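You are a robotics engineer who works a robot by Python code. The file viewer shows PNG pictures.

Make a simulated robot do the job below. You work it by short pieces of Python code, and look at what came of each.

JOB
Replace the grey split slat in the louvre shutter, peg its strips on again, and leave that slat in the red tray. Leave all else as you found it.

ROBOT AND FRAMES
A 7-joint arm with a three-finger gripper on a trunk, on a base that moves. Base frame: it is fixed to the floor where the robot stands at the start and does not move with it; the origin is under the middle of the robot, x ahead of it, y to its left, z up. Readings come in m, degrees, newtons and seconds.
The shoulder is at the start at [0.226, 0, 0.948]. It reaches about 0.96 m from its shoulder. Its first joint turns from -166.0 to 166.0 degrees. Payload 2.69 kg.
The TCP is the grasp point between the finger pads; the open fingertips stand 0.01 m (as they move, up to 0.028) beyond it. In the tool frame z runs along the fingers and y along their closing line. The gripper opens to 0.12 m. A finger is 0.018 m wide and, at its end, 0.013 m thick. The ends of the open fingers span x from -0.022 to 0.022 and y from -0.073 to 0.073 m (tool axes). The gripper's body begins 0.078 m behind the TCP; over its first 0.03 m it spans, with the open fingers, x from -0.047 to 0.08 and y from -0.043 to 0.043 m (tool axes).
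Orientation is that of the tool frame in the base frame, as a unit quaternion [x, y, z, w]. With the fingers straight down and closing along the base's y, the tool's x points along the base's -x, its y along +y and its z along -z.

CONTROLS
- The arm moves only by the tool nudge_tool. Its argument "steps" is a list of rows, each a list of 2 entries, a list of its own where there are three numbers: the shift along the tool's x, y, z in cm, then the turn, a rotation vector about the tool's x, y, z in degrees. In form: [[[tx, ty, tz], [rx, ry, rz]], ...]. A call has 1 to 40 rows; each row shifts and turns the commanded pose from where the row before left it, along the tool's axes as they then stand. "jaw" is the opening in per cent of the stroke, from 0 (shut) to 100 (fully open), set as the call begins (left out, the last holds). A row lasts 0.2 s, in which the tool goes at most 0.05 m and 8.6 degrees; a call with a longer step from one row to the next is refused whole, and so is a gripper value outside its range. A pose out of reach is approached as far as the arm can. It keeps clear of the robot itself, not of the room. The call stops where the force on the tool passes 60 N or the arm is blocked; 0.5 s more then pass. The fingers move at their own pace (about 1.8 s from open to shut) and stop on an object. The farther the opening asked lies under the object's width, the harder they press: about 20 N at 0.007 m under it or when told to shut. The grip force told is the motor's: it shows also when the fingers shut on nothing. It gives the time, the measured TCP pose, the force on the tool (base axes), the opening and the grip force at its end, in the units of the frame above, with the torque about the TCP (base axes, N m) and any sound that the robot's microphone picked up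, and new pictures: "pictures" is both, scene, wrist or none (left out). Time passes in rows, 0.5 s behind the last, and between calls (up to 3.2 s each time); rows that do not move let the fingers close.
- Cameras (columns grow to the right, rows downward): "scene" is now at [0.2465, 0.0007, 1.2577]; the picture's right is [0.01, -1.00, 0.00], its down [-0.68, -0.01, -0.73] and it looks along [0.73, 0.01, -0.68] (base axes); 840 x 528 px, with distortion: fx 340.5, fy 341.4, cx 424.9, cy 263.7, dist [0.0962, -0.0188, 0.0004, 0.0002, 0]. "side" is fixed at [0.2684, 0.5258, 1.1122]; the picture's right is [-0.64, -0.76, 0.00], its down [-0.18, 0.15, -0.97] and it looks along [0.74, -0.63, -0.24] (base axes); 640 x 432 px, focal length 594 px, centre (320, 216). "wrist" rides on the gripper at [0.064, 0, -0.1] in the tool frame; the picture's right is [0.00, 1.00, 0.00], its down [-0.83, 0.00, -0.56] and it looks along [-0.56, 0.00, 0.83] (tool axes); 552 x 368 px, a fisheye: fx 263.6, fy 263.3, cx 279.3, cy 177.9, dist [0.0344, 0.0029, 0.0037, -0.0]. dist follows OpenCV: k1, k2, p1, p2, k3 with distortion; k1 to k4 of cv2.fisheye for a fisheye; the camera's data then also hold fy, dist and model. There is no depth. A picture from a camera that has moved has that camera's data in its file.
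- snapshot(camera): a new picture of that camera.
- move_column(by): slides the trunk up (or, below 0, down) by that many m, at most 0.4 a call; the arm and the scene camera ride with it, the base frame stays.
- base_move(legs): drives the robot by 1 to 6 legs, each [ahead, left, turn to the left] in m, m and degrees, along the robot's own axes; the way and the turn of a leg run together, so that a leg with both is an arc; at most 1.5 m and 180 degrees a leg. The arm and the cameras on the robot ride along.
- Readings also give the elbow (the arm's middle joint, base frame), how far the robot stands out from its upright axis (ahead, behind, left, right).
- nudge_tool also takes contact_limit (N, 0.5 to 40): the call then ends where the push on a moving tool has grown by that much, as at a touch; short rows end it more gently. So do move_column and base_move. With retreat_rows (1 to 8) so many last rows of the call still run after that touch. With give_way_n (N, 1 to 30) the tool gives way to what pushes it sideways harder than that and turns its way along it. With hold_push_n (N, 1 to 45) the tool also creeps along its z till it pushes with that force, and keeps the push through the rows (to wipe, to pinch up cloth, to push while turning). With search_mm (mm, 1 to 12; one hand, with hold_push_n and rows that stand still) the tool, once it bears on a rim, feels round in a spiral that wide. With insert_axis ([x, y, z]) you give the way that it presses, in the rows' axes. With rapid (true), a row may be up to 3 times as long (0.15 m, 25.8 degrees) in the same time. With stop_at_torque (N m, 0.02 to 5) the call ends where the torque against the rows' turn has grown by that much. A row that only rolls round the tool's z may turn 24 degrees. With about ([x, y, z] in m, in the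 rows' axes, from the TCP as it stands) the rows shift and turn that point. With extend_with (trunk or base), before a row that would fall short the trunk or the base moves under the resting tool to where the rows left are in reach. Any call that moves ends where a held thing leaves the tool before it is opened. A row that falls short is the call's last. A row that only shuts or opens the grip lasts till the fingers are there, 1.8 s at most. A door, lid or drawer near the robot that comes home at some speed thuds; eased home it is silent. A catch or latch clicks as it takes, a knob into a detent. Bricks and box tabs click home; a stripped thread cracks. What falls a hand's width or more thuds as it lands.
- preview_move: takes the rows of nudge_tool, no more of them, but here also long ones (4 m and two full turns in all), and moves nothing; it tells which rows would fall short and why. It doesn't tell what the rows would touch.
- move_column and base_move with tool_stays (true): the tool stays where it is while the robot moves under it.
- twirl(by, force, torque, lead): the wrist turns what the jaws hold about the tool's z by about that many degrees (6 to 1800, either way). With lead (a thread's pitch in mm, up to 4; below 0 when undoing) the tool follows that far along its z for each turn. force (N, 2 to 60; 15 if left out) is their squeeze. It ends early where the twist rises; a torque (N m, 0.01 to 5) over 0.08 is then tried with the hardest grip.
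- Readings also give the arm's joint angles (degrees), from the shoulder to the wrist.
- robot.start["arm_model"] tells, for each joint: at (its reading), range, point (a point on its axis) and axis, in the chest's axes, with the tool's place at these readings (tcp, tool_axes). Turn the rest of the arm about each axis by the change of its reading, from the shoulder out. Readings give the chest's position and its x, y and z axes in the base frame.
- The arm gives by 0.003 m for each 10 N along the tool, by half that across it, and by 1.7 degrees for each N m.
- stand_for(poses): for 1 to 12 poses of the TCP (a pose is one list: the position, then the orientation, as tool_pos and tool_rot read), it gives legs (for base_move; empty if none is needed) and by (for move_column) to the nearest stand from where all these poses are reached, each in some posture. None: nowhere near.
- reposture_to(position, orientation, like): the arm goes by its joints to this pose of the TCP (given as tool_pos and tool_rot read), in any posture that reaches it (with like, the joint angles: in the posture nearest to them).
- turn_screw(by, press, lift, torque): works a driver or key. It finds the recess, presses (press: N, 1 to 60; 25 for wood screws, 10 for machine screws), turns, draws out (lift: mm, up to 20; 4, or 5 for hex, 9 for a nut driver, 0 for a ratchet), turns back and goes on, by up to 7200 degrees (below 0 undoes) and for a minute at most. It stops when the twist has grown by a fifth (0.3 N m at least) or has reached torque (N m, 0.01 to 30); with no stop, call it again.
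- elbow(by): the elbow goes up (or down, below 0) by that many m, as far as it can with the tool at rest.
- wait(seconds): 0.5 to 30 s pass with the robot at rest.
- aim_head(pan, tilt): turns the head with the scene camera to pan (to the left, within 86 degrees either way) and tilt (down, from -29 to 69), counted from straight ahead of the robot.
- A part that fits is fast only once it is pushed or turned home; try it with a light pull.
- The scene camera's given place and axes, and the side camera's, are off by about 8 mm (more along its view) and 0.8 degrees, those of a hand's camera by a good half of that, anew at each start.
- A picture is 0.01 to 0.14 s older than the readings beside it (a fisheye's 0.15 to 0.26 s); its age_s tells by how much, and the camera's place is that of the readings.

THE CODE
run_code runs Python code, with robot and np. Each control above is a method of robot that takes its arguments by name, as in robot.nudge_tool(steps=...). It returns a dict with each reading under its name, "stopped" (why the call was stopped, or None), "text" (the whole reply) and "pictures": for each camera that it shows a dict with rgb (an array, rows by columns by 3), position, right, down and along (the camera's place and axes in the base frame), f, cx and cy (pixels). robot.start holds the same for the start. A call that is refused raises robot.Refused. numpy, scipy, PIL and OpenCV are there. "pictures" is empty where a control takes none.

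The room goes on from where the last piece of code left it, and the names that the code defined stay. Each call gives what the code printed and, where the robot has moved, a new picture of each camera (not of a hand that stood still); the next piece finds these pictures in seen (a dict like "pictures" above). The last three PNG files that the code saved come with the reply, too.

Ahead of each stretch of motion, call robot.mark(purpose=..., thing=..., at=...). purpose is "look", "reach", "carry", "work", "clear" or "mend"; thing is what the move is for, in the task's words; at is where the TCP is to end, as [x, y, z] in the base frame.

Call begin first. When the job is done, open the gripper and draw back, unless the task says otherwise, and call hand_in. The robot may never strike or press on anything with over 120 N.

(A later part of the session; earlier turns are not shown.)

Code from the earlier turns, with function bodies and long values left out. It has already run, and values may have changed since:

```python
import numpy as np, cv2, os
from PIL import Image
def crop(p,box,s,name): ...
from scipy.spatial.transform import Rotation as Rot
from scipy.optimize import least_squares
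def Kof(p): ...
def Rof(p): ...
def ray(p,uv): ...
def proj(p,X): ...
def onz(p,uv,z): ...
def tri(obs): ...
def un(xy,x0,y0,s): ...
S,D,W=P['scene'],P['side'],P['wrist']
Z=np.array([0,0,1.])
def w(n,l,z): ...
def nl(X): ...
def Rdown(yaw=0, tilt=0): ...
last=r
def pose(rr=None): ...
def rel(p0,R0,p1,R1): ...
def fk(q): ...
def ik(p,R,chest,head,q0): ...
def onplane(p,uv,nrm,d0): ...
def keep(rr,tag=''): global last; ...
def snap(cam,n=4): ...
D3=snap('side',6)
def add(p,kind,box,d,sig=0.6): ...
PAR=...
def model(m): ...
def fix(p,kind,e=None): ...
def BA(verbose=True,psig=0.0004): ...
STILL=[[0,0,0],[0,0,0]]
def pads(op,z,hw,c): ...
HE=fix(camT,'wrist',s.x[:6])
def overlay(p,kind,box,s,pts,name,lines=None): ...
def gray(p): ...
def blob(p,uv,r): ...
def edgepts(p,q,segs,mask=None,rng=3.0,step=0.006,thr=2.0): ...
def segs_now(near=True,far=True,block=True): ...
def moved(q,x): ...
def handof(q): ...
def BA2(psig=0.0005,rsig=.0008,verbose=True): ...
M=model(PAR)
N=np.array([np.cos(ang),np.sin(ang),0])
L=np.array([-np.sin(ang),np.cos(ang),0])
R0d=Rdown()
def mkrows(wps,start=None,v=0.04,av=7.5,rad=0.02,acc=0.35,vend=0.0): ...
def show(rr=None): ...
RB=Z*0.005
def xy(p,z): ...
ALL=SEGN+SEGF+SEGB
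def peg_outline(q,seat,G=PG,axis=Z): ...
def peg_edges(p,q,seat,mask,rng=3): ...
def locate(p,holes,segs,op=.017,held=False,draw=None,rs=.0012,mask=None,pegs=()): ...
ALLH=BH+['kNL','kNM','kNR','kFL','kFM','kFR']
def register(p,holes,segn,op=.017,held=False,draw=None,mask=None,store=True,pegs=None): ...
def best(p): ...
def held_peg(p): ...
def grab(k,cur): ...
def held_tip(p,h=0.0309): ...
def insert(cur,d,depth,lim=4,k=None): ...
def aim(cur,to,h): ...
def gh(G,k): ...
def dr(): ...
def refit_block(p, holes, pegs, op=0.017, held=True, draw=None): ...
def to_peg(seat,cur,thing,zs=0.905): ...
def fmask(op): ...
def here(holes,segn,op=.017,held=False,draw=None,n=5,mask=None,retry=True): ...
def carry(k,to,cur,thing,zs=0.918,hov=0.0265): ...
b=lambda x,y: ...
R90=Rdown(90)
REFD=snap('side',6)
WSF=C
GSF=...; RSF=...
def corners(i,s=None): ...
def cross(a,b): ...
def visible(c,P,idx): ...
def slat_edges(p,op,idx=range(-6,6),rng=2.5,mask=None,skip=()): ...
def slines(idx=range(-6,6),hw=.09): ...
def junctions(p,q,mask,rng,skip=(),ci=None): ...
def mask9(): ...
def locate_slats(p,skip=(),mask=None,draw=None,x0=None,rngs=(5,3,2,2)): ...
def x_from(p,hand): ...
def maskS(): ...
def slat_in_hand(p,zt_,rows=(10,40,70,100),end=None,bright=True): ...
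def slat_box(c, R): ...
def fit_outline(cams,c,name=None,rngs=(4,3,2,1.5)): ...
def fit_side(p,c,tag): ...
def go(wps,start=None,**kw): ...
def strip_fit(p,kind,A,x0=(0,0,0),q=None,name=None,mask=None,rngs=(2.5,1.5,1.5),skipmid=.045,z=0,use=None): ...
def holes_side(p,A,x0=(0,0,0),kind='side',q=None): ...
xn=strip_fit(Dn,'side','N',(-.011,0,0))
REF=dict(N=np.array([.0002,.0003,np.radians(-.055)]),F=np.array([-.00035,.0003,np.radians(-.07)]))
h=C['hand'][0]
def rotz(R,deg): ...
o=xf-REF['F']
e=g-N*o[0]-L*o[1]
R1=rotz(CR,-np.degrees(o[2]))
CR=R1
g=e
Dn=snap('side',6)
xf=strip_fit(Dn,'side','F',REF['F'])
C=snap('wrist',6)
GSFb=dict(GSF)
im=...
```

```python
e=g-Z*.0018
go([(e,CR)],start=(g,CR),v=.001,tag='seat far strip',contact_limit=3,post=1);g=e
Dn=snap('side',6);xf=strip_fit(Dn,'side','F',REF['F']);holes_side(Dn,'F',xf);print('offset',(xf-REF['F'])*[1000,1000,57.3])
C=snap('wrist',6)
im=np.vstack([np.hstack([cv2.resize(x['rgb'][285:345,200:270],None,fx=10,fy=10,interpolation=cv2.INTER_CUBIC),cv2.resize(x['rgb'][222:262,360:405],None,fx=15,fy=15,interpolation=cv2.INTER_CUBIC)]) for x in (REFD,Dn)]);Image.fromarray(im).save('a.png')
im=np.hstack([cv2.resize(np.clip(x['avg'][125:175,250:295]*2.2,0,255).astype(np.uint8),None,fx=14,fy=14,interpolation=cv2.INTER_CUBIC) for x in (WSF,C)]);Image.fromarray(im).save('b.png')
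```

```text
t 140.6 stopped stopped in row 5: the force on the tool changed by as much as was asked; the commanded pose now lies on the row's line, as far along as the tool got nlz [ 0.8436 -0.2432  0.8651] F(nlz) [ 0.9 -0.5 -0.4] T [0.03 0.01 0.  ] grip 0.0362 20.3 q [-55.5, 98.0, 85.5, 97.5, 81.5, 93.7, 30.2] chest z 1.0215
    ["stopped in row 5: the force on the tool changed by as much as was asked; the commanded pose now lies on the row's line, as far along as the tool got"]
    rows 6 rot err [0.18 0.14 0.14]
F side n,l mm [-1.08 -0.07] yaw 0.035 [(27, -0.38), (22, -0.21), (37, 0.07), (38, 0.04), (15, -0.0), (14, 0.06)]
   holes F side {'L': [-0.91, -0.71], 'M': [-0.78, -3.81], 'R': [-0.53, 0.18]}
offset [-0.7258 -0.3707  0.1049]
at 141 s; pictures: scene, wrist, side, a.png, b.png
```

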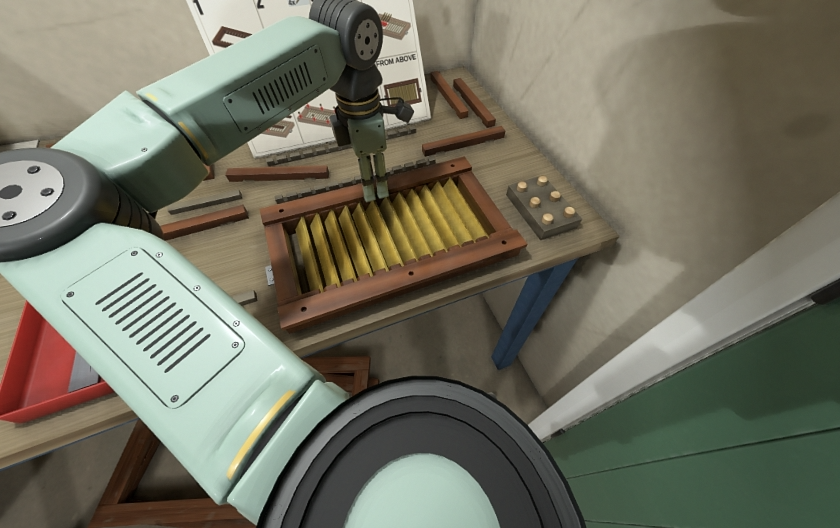

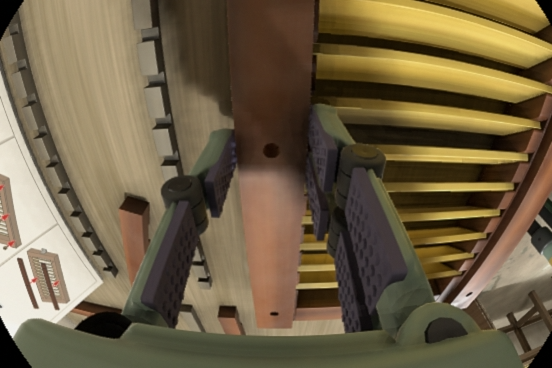

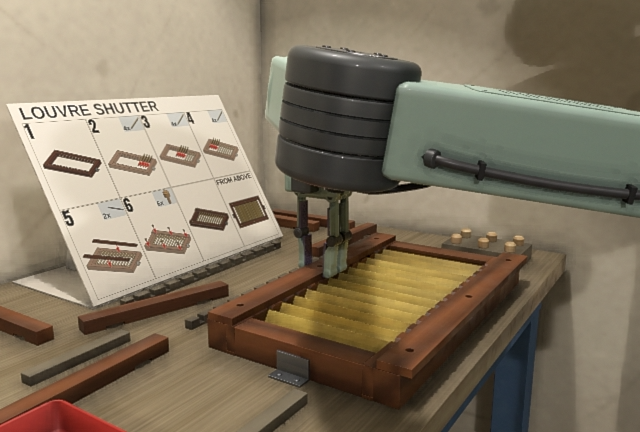

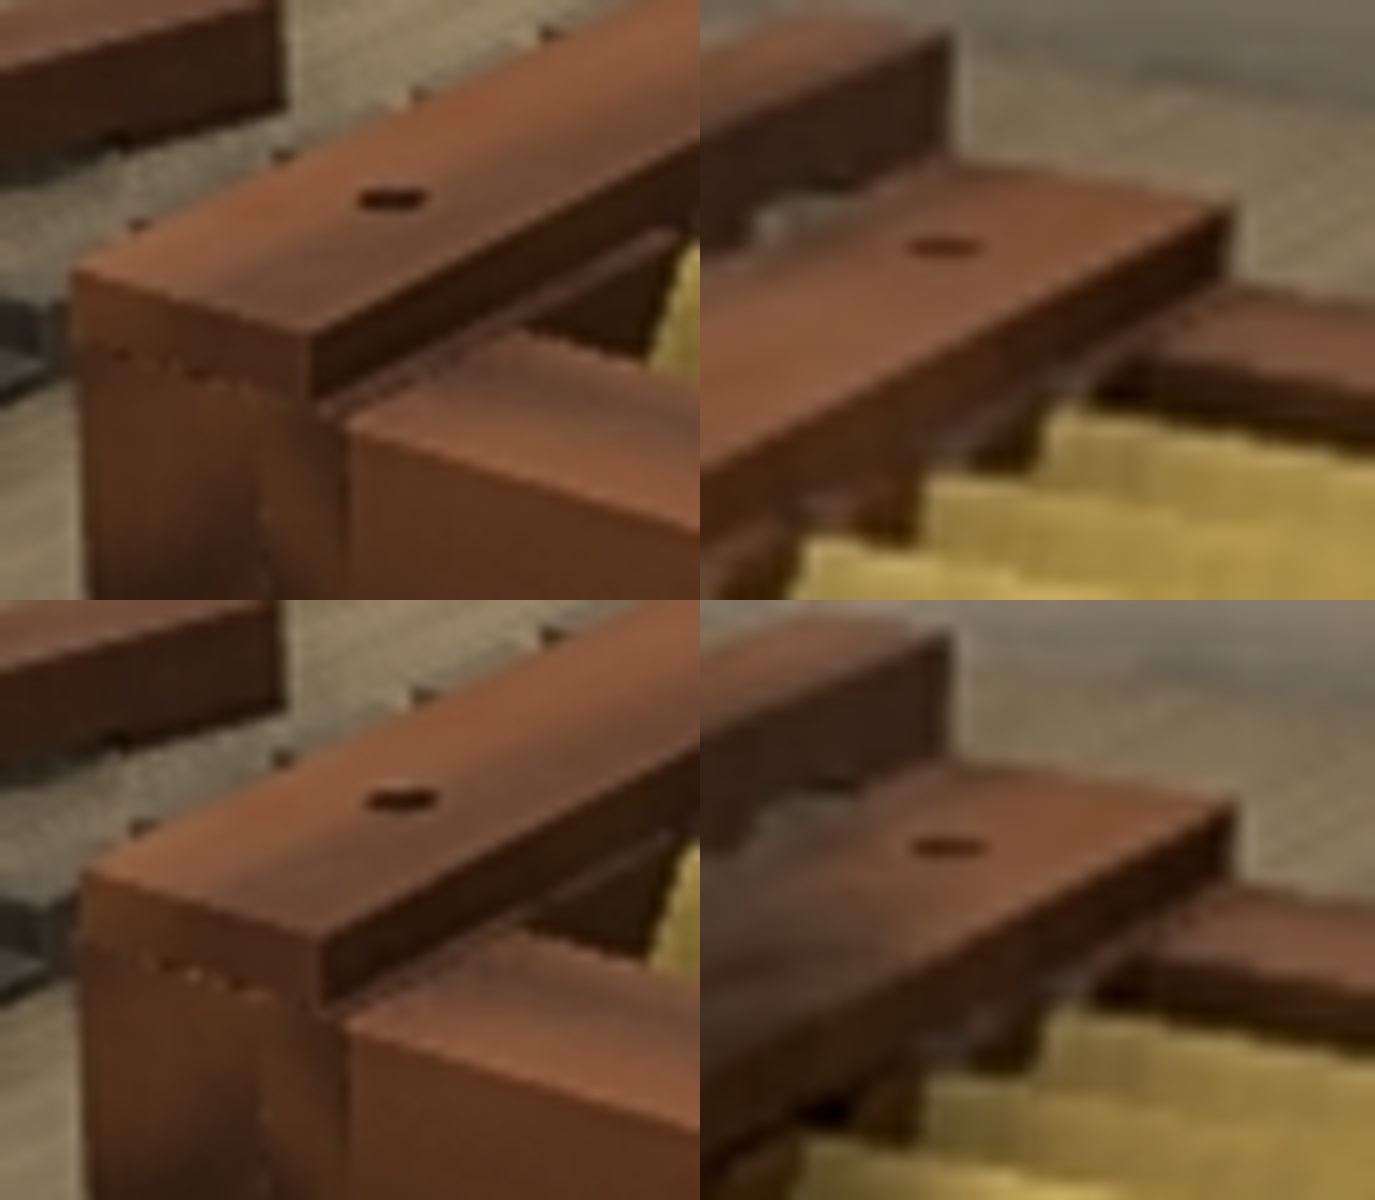

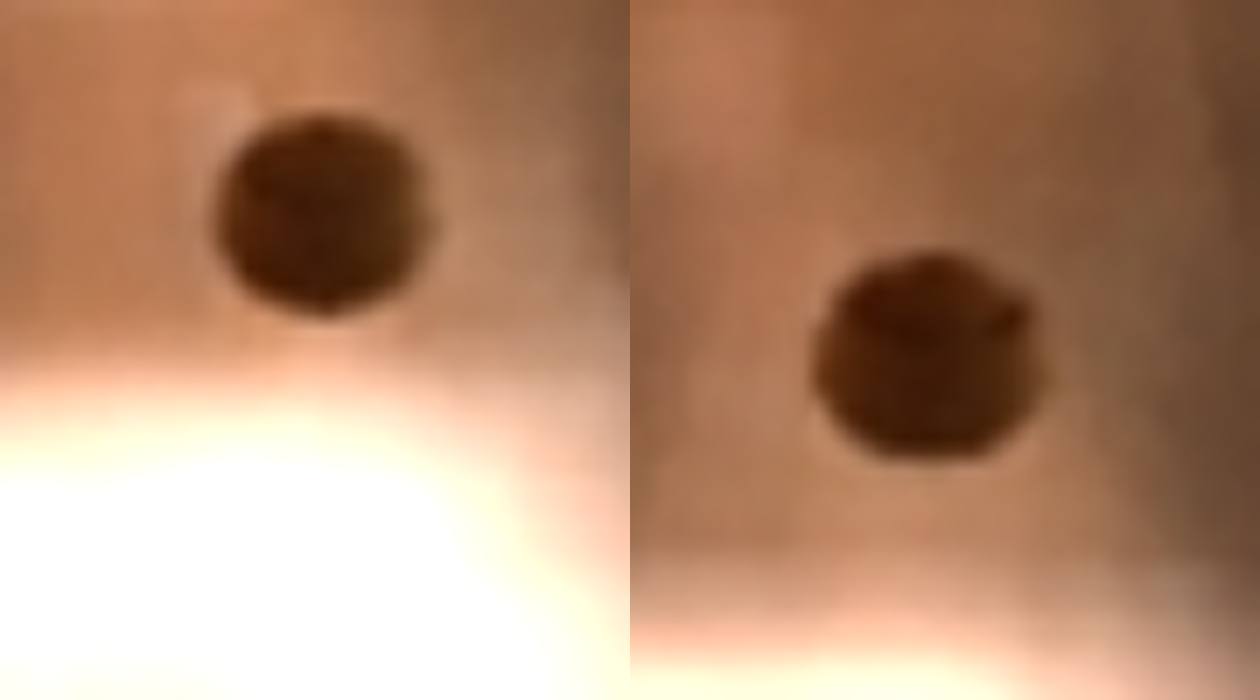

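```python
o=xf-REF['F'];e=g-N*o[0]-L*o[1];R1=rotz(CR,-np.degrees(o[2]))
go([(e,R1)],start=(g,CR),v=.01,tag='trim far strip',post=1);g=e;CR=R1
Dn=snap('side',6);xf=strip_fit(Dn,'side','F',REF['F']);holes_side(Dn,'F',xf);print('offset',(xf-REF['F'])*[1000,1000,57.3])
im=np.vstack([np.hstack([cv2.resize(x['rgb'][285:345,200:270],None,fx=10,fy=10,interpolation=cv2.INTER_CUBIC),cv2.resize(x['rgb'][222:262,360:405],None,fx=15,fy=15,interpolation=cv2.INTER_CUBIC)]) for x in (REFD,Dn)]);Image.fromarray(im).save('a.png')
```

```text
t 141.1 stopped None nlz [ 0.8457 -0.2427  0.8652] F(nlz) [-0.4  0.7  0.6] T [-0.02 -0.    0.05] grip 0.0362 19.8 q [-55.4, 98.0, 85.5, 97.2, 81.6, 93.7, 30.5] chest z 1.0215
    rows 2 rot err [ 0.41  0.02 -0.01]
F side n,l mm [0.14 0.46] yaw 0.052 [(29, -0.24), (22, -0.44), (37, 0.14), (38, 0.03), (15, -0.01), (14, 0.04)]
   holes F side {'L': [0.29, 0.02], 'M': [0.1, -2.63], 'R': [0.72, 0.99]}
offset [0.4934 0.165  0.1225]
at 141 s; pictures: scene, wrist, side, a.png
```

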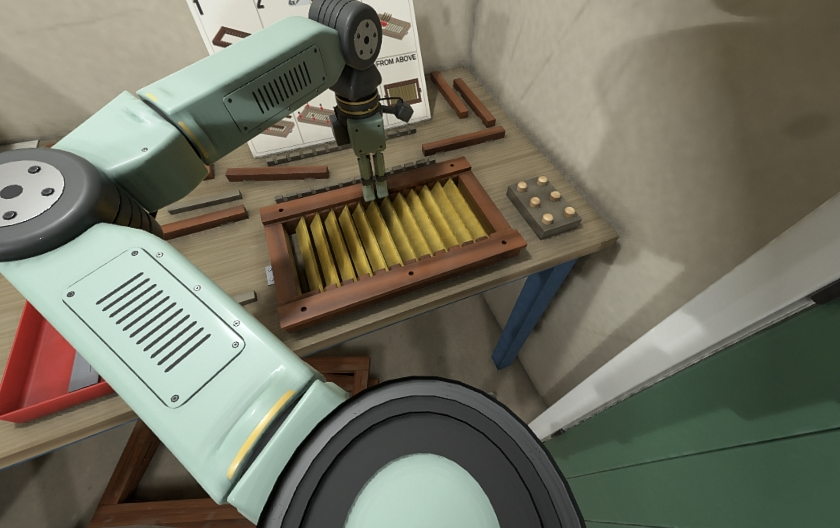

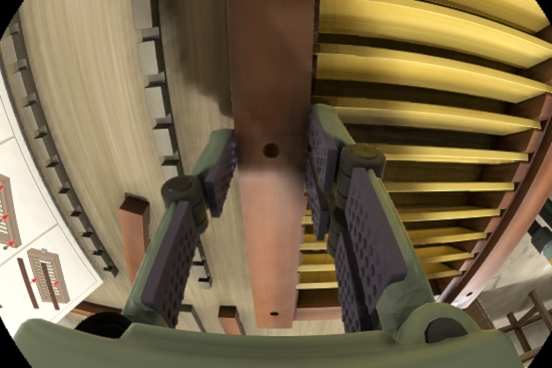

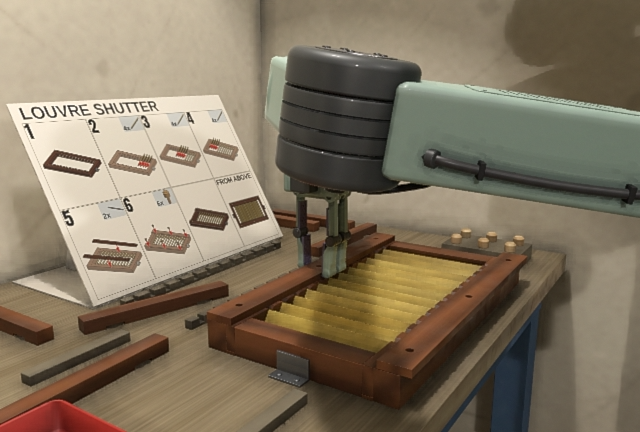

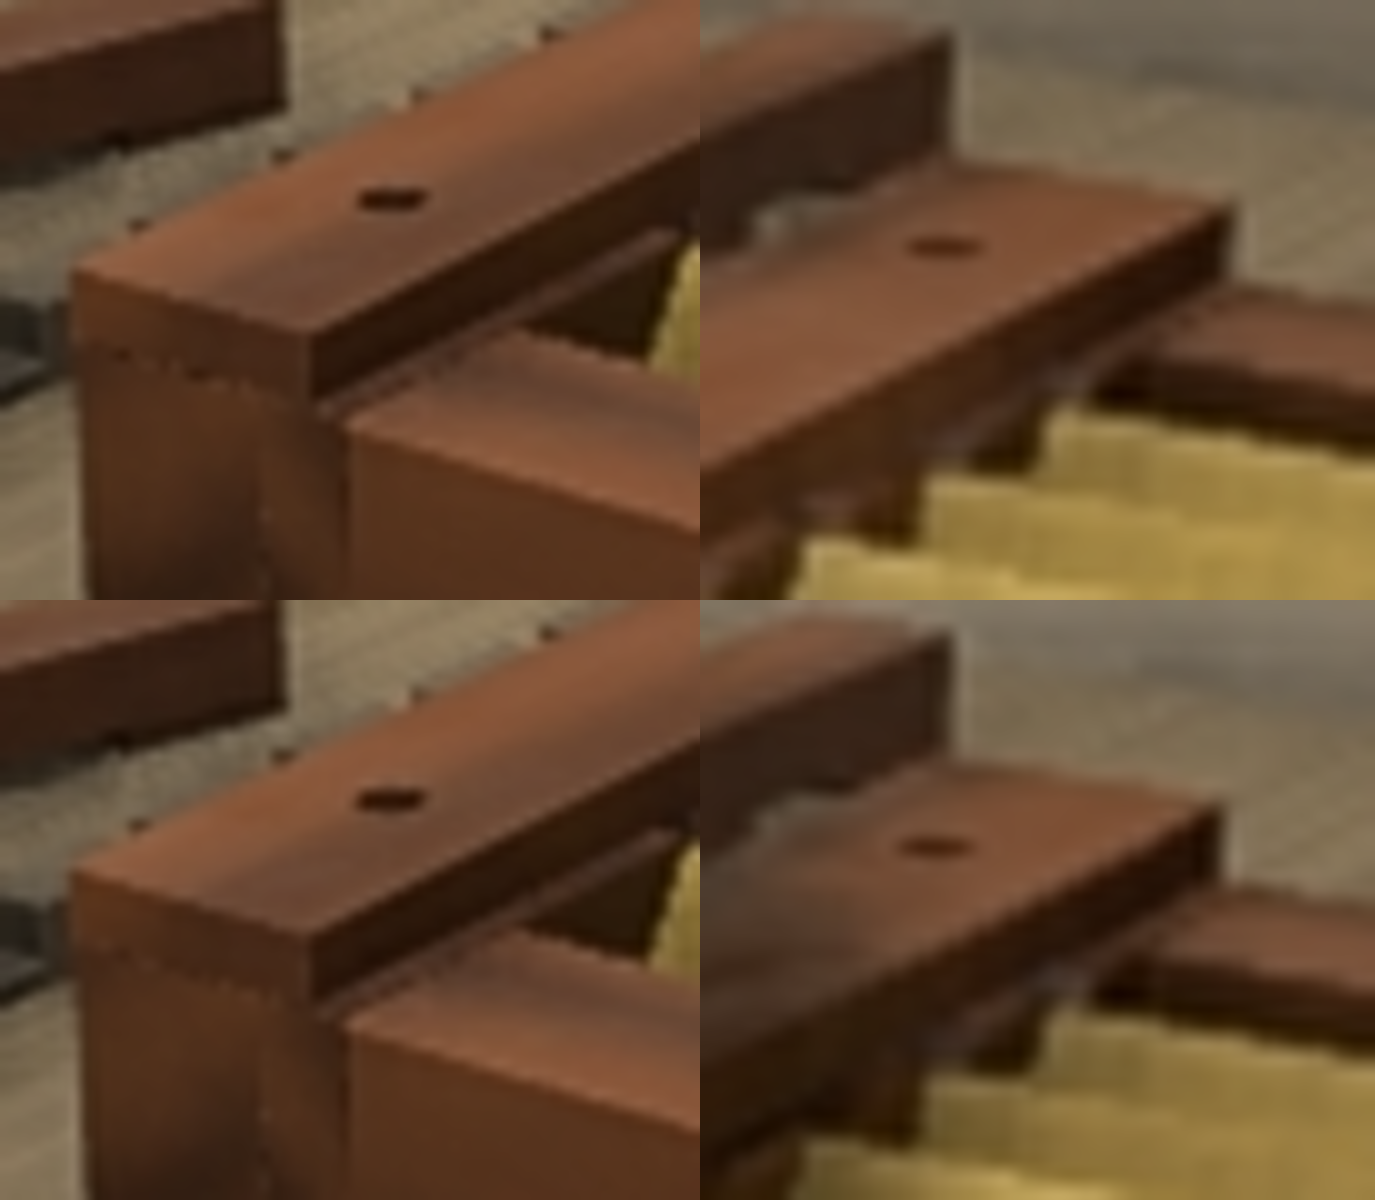

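```python
st=(xy(M['kFM']+N*.0005,g[2]+.0003),CR)
robot.mark(purpose='clear',thing='far strip',at=list(st[0]-RB))
keep(robot.nudge_tool(steps=[STILL],jaw=41),'open');show()
tgN=M['kNM']-N*.0102+Z*0.0247
robot.mark(purpose='reach',thing='near strip',at=list(tgN-RB))
go([(xy(st[0],.899),CR),(xy(tgN,.899),CR),(tgN+Z*.012,CR)],start=st,rad=[.012,.008],v=[.02,.045,.012],tag='to near strip',post=2)
C=snap('wrist',6);Dn=snap('side',6)
xf=strip_fit(Dn,'side','F',REF['F']);print('far offset',(xf-REF['F'])*[1000,1000,57.3])
xn=strip_fit(Dn,'side','N',(-.0102,0,0));print('near offset',(xn-REF['N'])*[1000,1000,57.3])
locate_slats(C,mask=fmask(.049),x0=x_from(C,pose()[0]+RB),rngs=(3,3,2,2));print(nl(C['hand'][0]-tgN)*1000,nl(np.degrees(Rot.from_matrix(C['hand'][1]@R90.T).as_rotvec())))
hz=C['hand'][0][2]-.8473;hole=onz(HE,blob(C,proj(HE,[0,0,hz]),7)[0],hz);print(hole*1000)
```

```text
t 141.9 stopped None nlz [ 0.8458 -0.2428  0.8652] F(nlz) [ 0.9 -0.1 -0.4] T [-0.02 -0.03 -0.04] grip 0.0496 0.2 q [-55.4, 98.0, 85.5, 97.2, 81.6, 93.7, 30.5] chest z 1.0215
    ['mean force: [0.18, -0.18, -0.08]']
t 144.5 stopped None nlz [ 0.631  -0.2412  0.8797] F(nlz) [-1.3 -0.3 -0.2] T [ 0.01 -0.   -0.01] grip 0.0496 0.0 q [-69.8, 100.9, 76.5, 137.4, 72.6, 91.2, 3.8] chest z 1.0215
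    ['mean force: [0.23, 0.05, -0.27]']
    rows 12 rot err [0.35 0.11 0.09]
F side n,l mm [0.04 0.48] yaw 0.008 [(30, -0.48), (22, -0.33), (38, 0.1), (38, 0.02), (15, -0.02), (13, 0.05)]
far offset [0.3933 0.1821 0.078 ]
N side n,l mm [-10.05  -0.11] yaw 0.143 [(14, 0.21), (20, 0.12), (30, 0.03), (38, -0.02), (15, -0.0), (10, -0.1)]
near offset [-10.2453  -0.4056   0.198 ]
  hand (n,m,u) mm [-113.3126   23.2504   40.2913] rot (n,m,u) [-26.85 -26.68 -86.89] x [-3.8 -1.5 -3.9] 111 22 [0, 22] 0.40849773527651906 0.30872071617738067
[-1.1802  0.2634  9.537 ] [0.8185 0.0439 0.2139]
[ 0.7739 -0.9146 34.265 ]
at 145 s; pictures: scene, wrist, side
```

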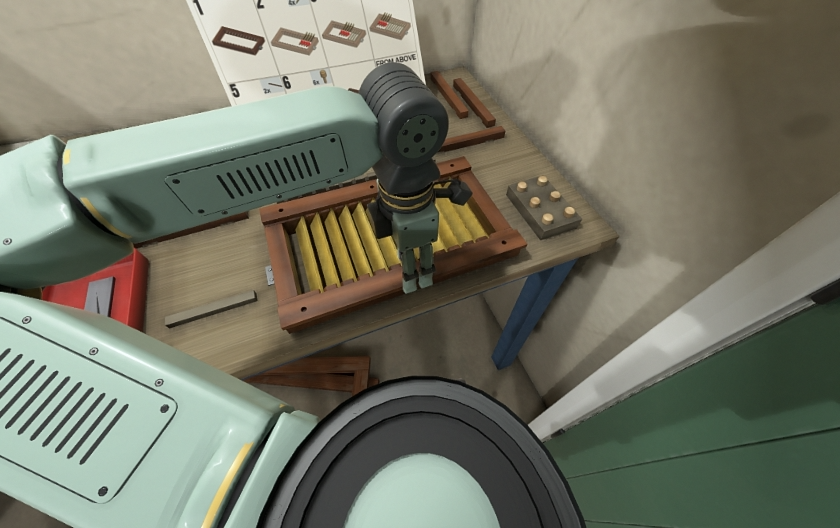

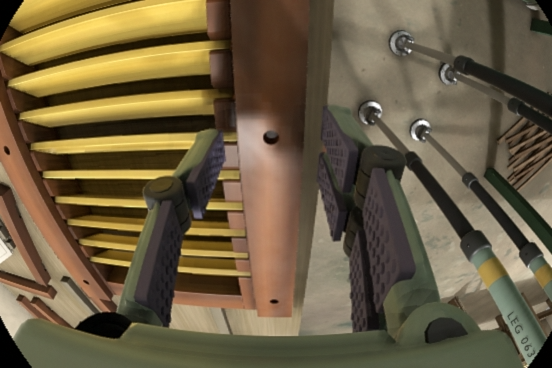

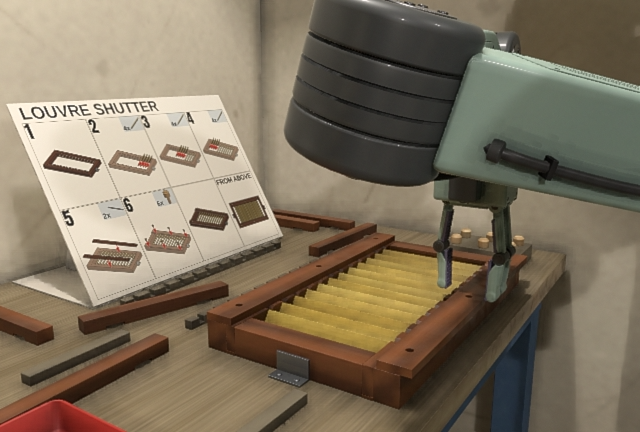

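```python
h=tgN+w(-.0009,.0004,.0125);g=tgN+w(-.0002,.0004,0)
go([(g+Z*.007,CR),(g,CR)],start=(h,CR),rad=.002,v=.007,tag='down near strip',contact_limit=5)
if not last['stopped']:
    keep(robot.nudge_tool(steps=[STILL],jaw=0),'grip');show()
    Dn=snap('side',6);xn=strip_fit(Dn,'side','N',(-.0102,0,0));holes_side(Dn,'N',xn);o=xn-REF['N'];print('offset',o*[1000,1000,57.3])
    if abs(last['grip_width']-.036)<.001 and abs(o[0]+.0102)<.0015 and abs(o[1])<.0015:
        e=g-N*o[0]-L*o[1];R1=rotz(CR,-np.degrees(o[2]))
        robot.mark(purpose='carry',thing='near strip',at=list(e-RB))
        go([(g+Z*.0012+N*.002,CR),(e+Z*.0012-N*.001,R1),(e-Z*.0012,R1)],start=(g,CR),rad=[.002,.001],v=[.004,.004,.002],tag='near strip back',contact_limit=3.5,post=1);CR=R1;g=e-Z*.0005
        Dn=snap('side',6);xn=strip_fit(Dn,'side','N',REF['N']);holes_side(Dn,'N',xn);print('offset',(xn-REF['N'])*[1000,1000,57.3])
im=np.vstack([np.hstack([cv2.resize(x['rgb'][335:395,355:425],None,fx=10,fy=10,interpolation=cv2.INTER_CUBIC),cv2.resize(x['rgb'][245:285,485:530],None,fx=15,fy=15,interpolation=cv2.INTER_CUBIC)]) for x in (D3,Dn)]);Image.fromarray(im).save('a.png')
```

```text
t 145.9 stopped None nlz [ 0.6318 -0.2435  0.8659] F(nlz) [0.1 0.3 0.7] T [-0.02  0.02 -0.01] grip 0.0496 0.0 q [-69.4, 100.3, 78.5, 137.7, 74.5, 90.3, 3.5] chest z 1.0215
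    rows 5 rot err [0.25 0.04 0.15]
t 146.7 stopped None nlz [ 0.6317 -0.2435  0.866 ] F(nlz) [ 0.3  0.2 -0.7] T [-0.03 -0.   -0.01] grip 0.0359 19.7 q [-69.4, 100.3, 78.5, 137.7, 74.5, 90.3, 3.5] chest z 1.0215
    ['mean force: [0.02, 0.12, 0.03]']
N side n,l mm [-9.77 -0.1 ] yaw 0.13 [(26, 0.16), (20, 0.11), (29, 0.02), (38, -0.01), (15, -0.01), (13, -0.11)]
   holes N side {'L': [-10.02, -0.89], 'M': [-9.64, -0.77]}
offset [-9.969  -0.3953  0.1855]
t 148.3 stopped None nlz [ 0.6412 -0.2423  0.8671] F(nlz) [ 0.4 -0.3  4. ] T [-0.05  0.01  0.  ] grip 0.0359 20.0 q [-69.2, 100.1, 79.0, 136.1, 74.9, 90.5, 5.4] chest z 1.0216
    rows 7 rot err [ 0.18  0.14 -0.14]
N side n,l mm [0.09 0.51] yaw -0.376 [(28, -0.0), (37, -0.12), (28, 0.05), (38, 0.09), (15, 0.01), (11, -0.06)]
   holes N side {'L': [1.28, -0.2], 'M': [0.02, -0.46]}
offset [-0.1144  0.2134 -0.3209]
at 148 s; pictures: scene, wrist, side, a.png
```

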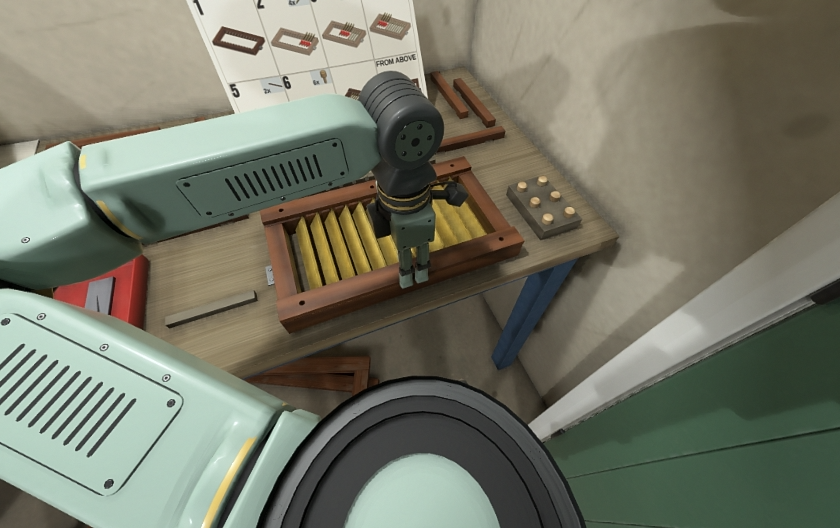

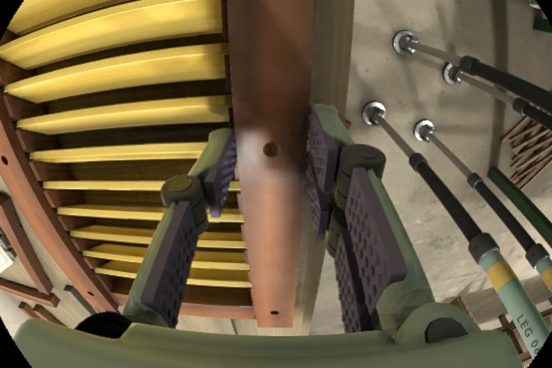

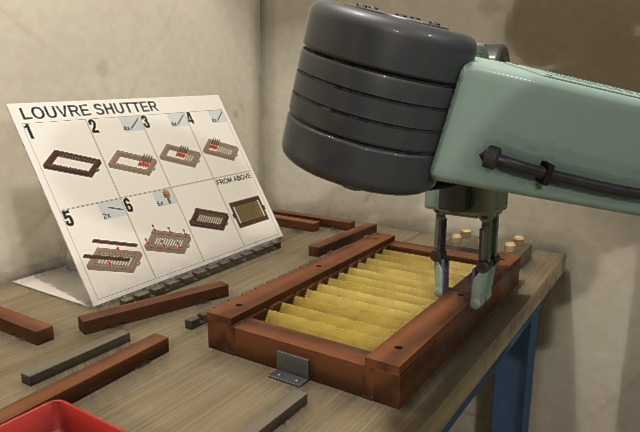

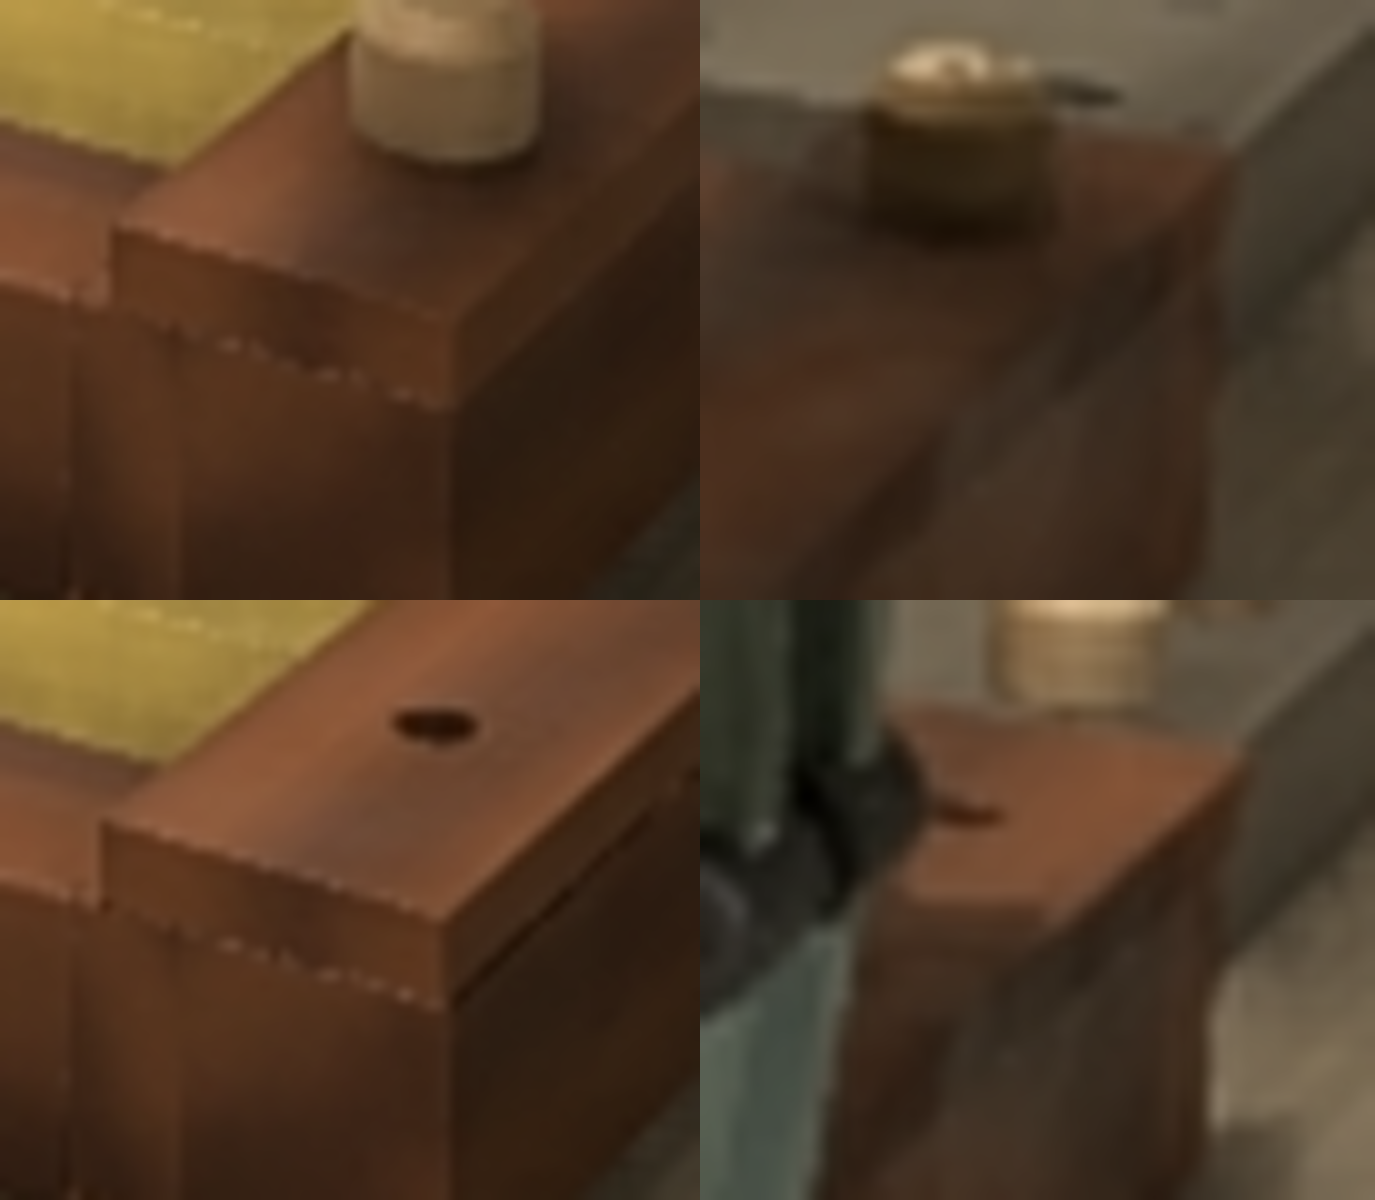

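```python
print(g,nl(g)); show()
xn=strip_fit(snap('side',6),'side','N',REF['N']); print((xn-REF['N'])*[1000,1000,57.3])
```

```text
[ 0.6846 -0.0419  0.8715] [ 0.6416 -0.2424  0.8715]
t 148.3 stopped None nlz [ 0.6412 -0.2423  0.8671] F(nlz) [ 0.4 -0.3  4. ] T [-0.05  0.01  0.  ] grip 0.0359 20.0 q [-69.2, 100.1, 79.0, 136.1, 74.9, 90.5, 5.4] chest z 1.0216
N side n,l mm [0.09 0.52] yaw -0.375 [(28, -0.01), (37, -0.12), (28, 0.06), (38, 0.08), (15, 0.0), (11, -0.03)]
[-0.1136  0.2195 -0.32  ]
at 148 s; pictures: none, as the robot has not moved
```

```python
robot.mark(purpose='carry',thing='near strip',at=list(g-RB))
R1=rotz(CR,+0.2); go([(g+Z*.0005,R1)],start=(g,CR),v=.01,post=1); show()
g=g+Z*.0005; CR=R1
xn=strip_fit(snap('side',6),'side','N',REF['N']); print((xn-REF['N'])*[1000,1000,57.3])
```

```text
t 148.8 stopped None nlz [ 0.6412 -0.2423  0.8671] F(nlz) [1.2 0.5 3.2] T [-0.01  0.03  0.  ] grip 0.0359 19.9 q [-69.2, 100.1, 79.0, 136.1, 74.9, 90.5, 5.4] chest z 1.0215
    rows 2 rot err [ 0.18  0.14 -0.34]
t 148.8 stopped None nlz [ 0.6412 -0.2423  0.8671] F(nlz) [1.2 0.5 3.2] T [-0.01  0.03  0.  ] grip 0.0359 19.9 q [-69.2, 100.1, 79.0, 136.1, 74.9, 90.5, 5.4] chest z 1.0215
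N side n,l mm [0.1  0.53] yaw -0.37 [(28, 0.04), (37, -0.12), (26, 0.04), (38, 0.08), (15, 0.0), (11, -0.0)]
[-0.1031  0.2293 -0.3152]
at 149 s; pictures: scene, wrist, side
```

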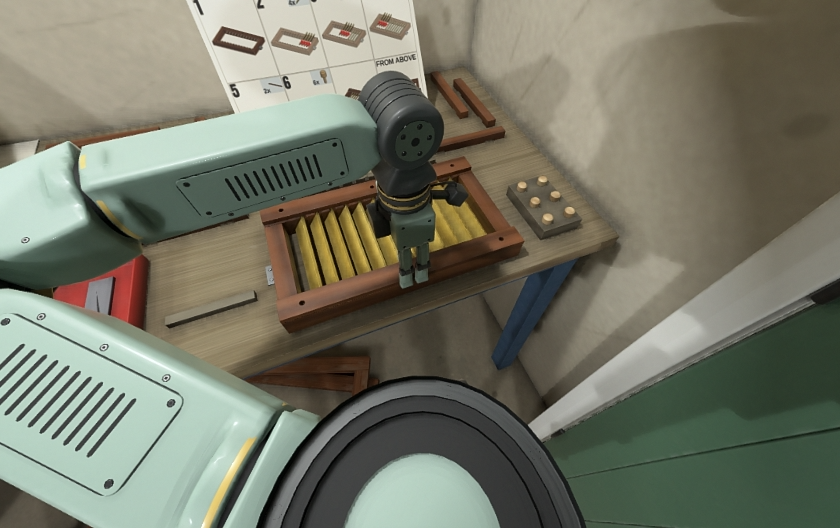

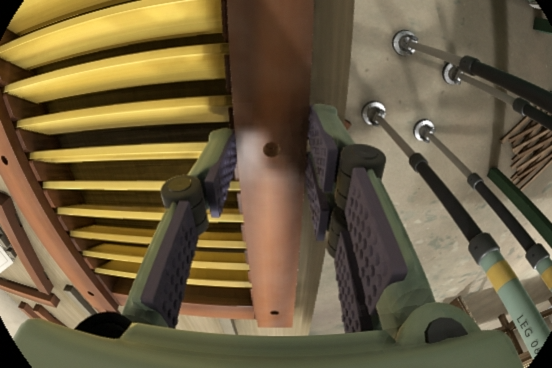

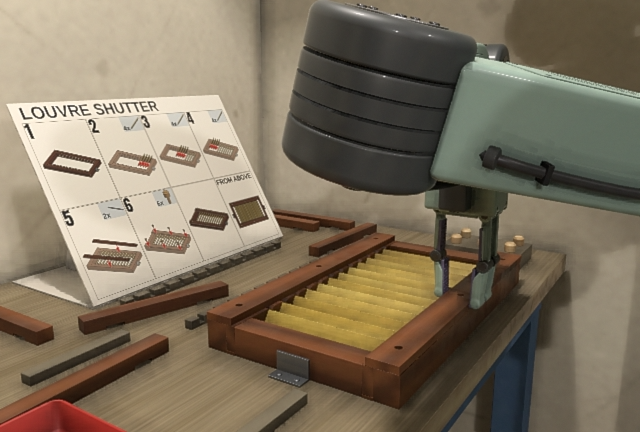

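```python
R1=rotz(CR,+0.2); go([(g+Z*.0005,R1)],start=(g,CR),v=.01,post=1); show()
g=g+Z*.0005; CR=R1
xn=strip_fit(snap('side',6),'side','N',REF['N']); print((xn-REF['N'])*[1000,1000,57.3])
```

```text
t 149.3 stopped None nlz [ 0.6412 -0.2423  0.8671] F(nlz) [ 0.2 -0.4  0.2] T [-0.03  0.01 -0.07] grip 0.0359 20.4 q [-69.2, 100.2, 78.9, 136.1, 74.9, 90.5, 5.0] chest z 1.0214
    rows 2 rot err [ 0.28  0.2  -0.06]
t 149.3 stopped None nlz [ 0.6412 -0.2423  0.8671] F(nlz) [ 0.2 -0.4  0.2] T [-0.03  0.01 -0.07] grip 0.0359 20.4 q [-69.2, 100.2, 78.9, 136.1, 74.9, 90.5, 5.0] chest z 1.0214
N side n,l mm [0.1  0.48] yaw 0.006 [(33, -0.02), (38, -0.09), (29, -0.04), (38, 0.06), (15, -0.01), (10, -0.0)]
[-0.0971  0.1797  0.0606]
at 149 s; pictures: scene, wrist, side
```

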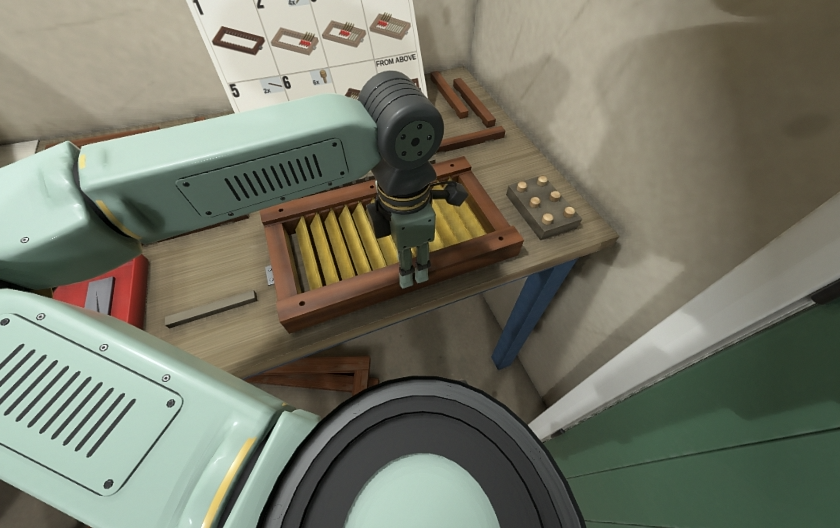

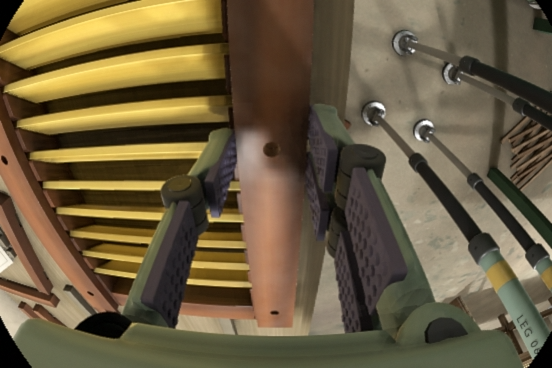

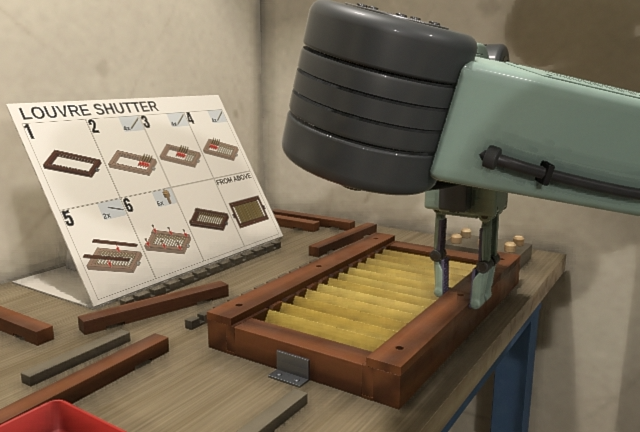

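```python
H=0.033
OFF2=w(0.0006,0,0)+Z*H
robot.mark(purpose='clear',thing='near strip',at=list(xy(g,0.915)-RB))
keep(robot.nudge_tool(steps=[STILL],jaw=41),'open')
tg=M['hNL']+OFF2
robot.mark(purpose='reach',thing='peg',at=list(tg-RB))
go([(xy(g,0.895),CR),(xy(g+(tg-g)*.15,0.915),rotz(CR,0)),(xy(tg,0.912),R0d),(tg+Z*.015,R0d)],start=(g,CR),rad=[0.012,0.02,0.016],v=[.02,.04,.045,.015],tag='to hNL',post=2)
CR=R0d; show()
cur=here(ALLH,ALL,op=.049,draw='w.png')
print(nl(cur['hand'][0]-tg)*1000)
for A in 'NF':
    print(A,(strip_fit(snap('side',6),'side',A,REF[A])-REF[A])*[1000,1000,57.3])
```

```text
t 154.4 stopped None nlz [ 0.6611 -0.5212  0.871 ] F(nlz) [ 0.1  0.7 -0.2] T [-0.01  0.01 -0.03] grip 0.0499 0.1 q [-19.9, 97.4, 83.6, 102.3, 81.4, 94.8, 79.7] chest z 1.0215
    ['mean force: [0.55, -0.13, -0.04]']
    rows 21 rot err [ 0.11 -0.02 -0.06]
t 154.4 stopped None nlz [ 0.6611 -0.5212  0.871 ] F(nlz) [ 0.1  0.7 -0.2] T [-0.01  0.01 -0.03] grip 0.0499 0.1 q [-19.9, 97.4, 83.6, 102.3, 81.4, 94.8, 79.7] chest z 1.0215
    ['mean force: [0.55, -0.13, -0.04]']
  hand [ 0.6615 -0.5222  0.8758] rot [0.01 0.29 0.23] | vs cam data [ 0.5 -0.4 -0.5] vs reading [ 0.4 -1.   4.8] holes 2 [-0.1  0.1  0.   0.2] edges 93 0.54 pegedges 131 -0.26
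[ 1.7833 -1.6715 13.5225]
N side n,l mm [-0.06  0.53] yaw 0.027 [(32, -0.07), (37, -0.13), (38, 0.02), (38, 0.05), (15, 0.01), (15, 0.01)]
N [-0.2616  0.2275  0.0819]
F side n,l mm [0.08 0.48] yaw 0.027 [(28, -0.57), (20, -0.29), (38, 0.09), (38, 0.02), (15, -0.01), (15, 0.04)]
F [0.4301 0.1768 0.0966]
at 154 s; pictures: scene, wrist, side, w.png
```

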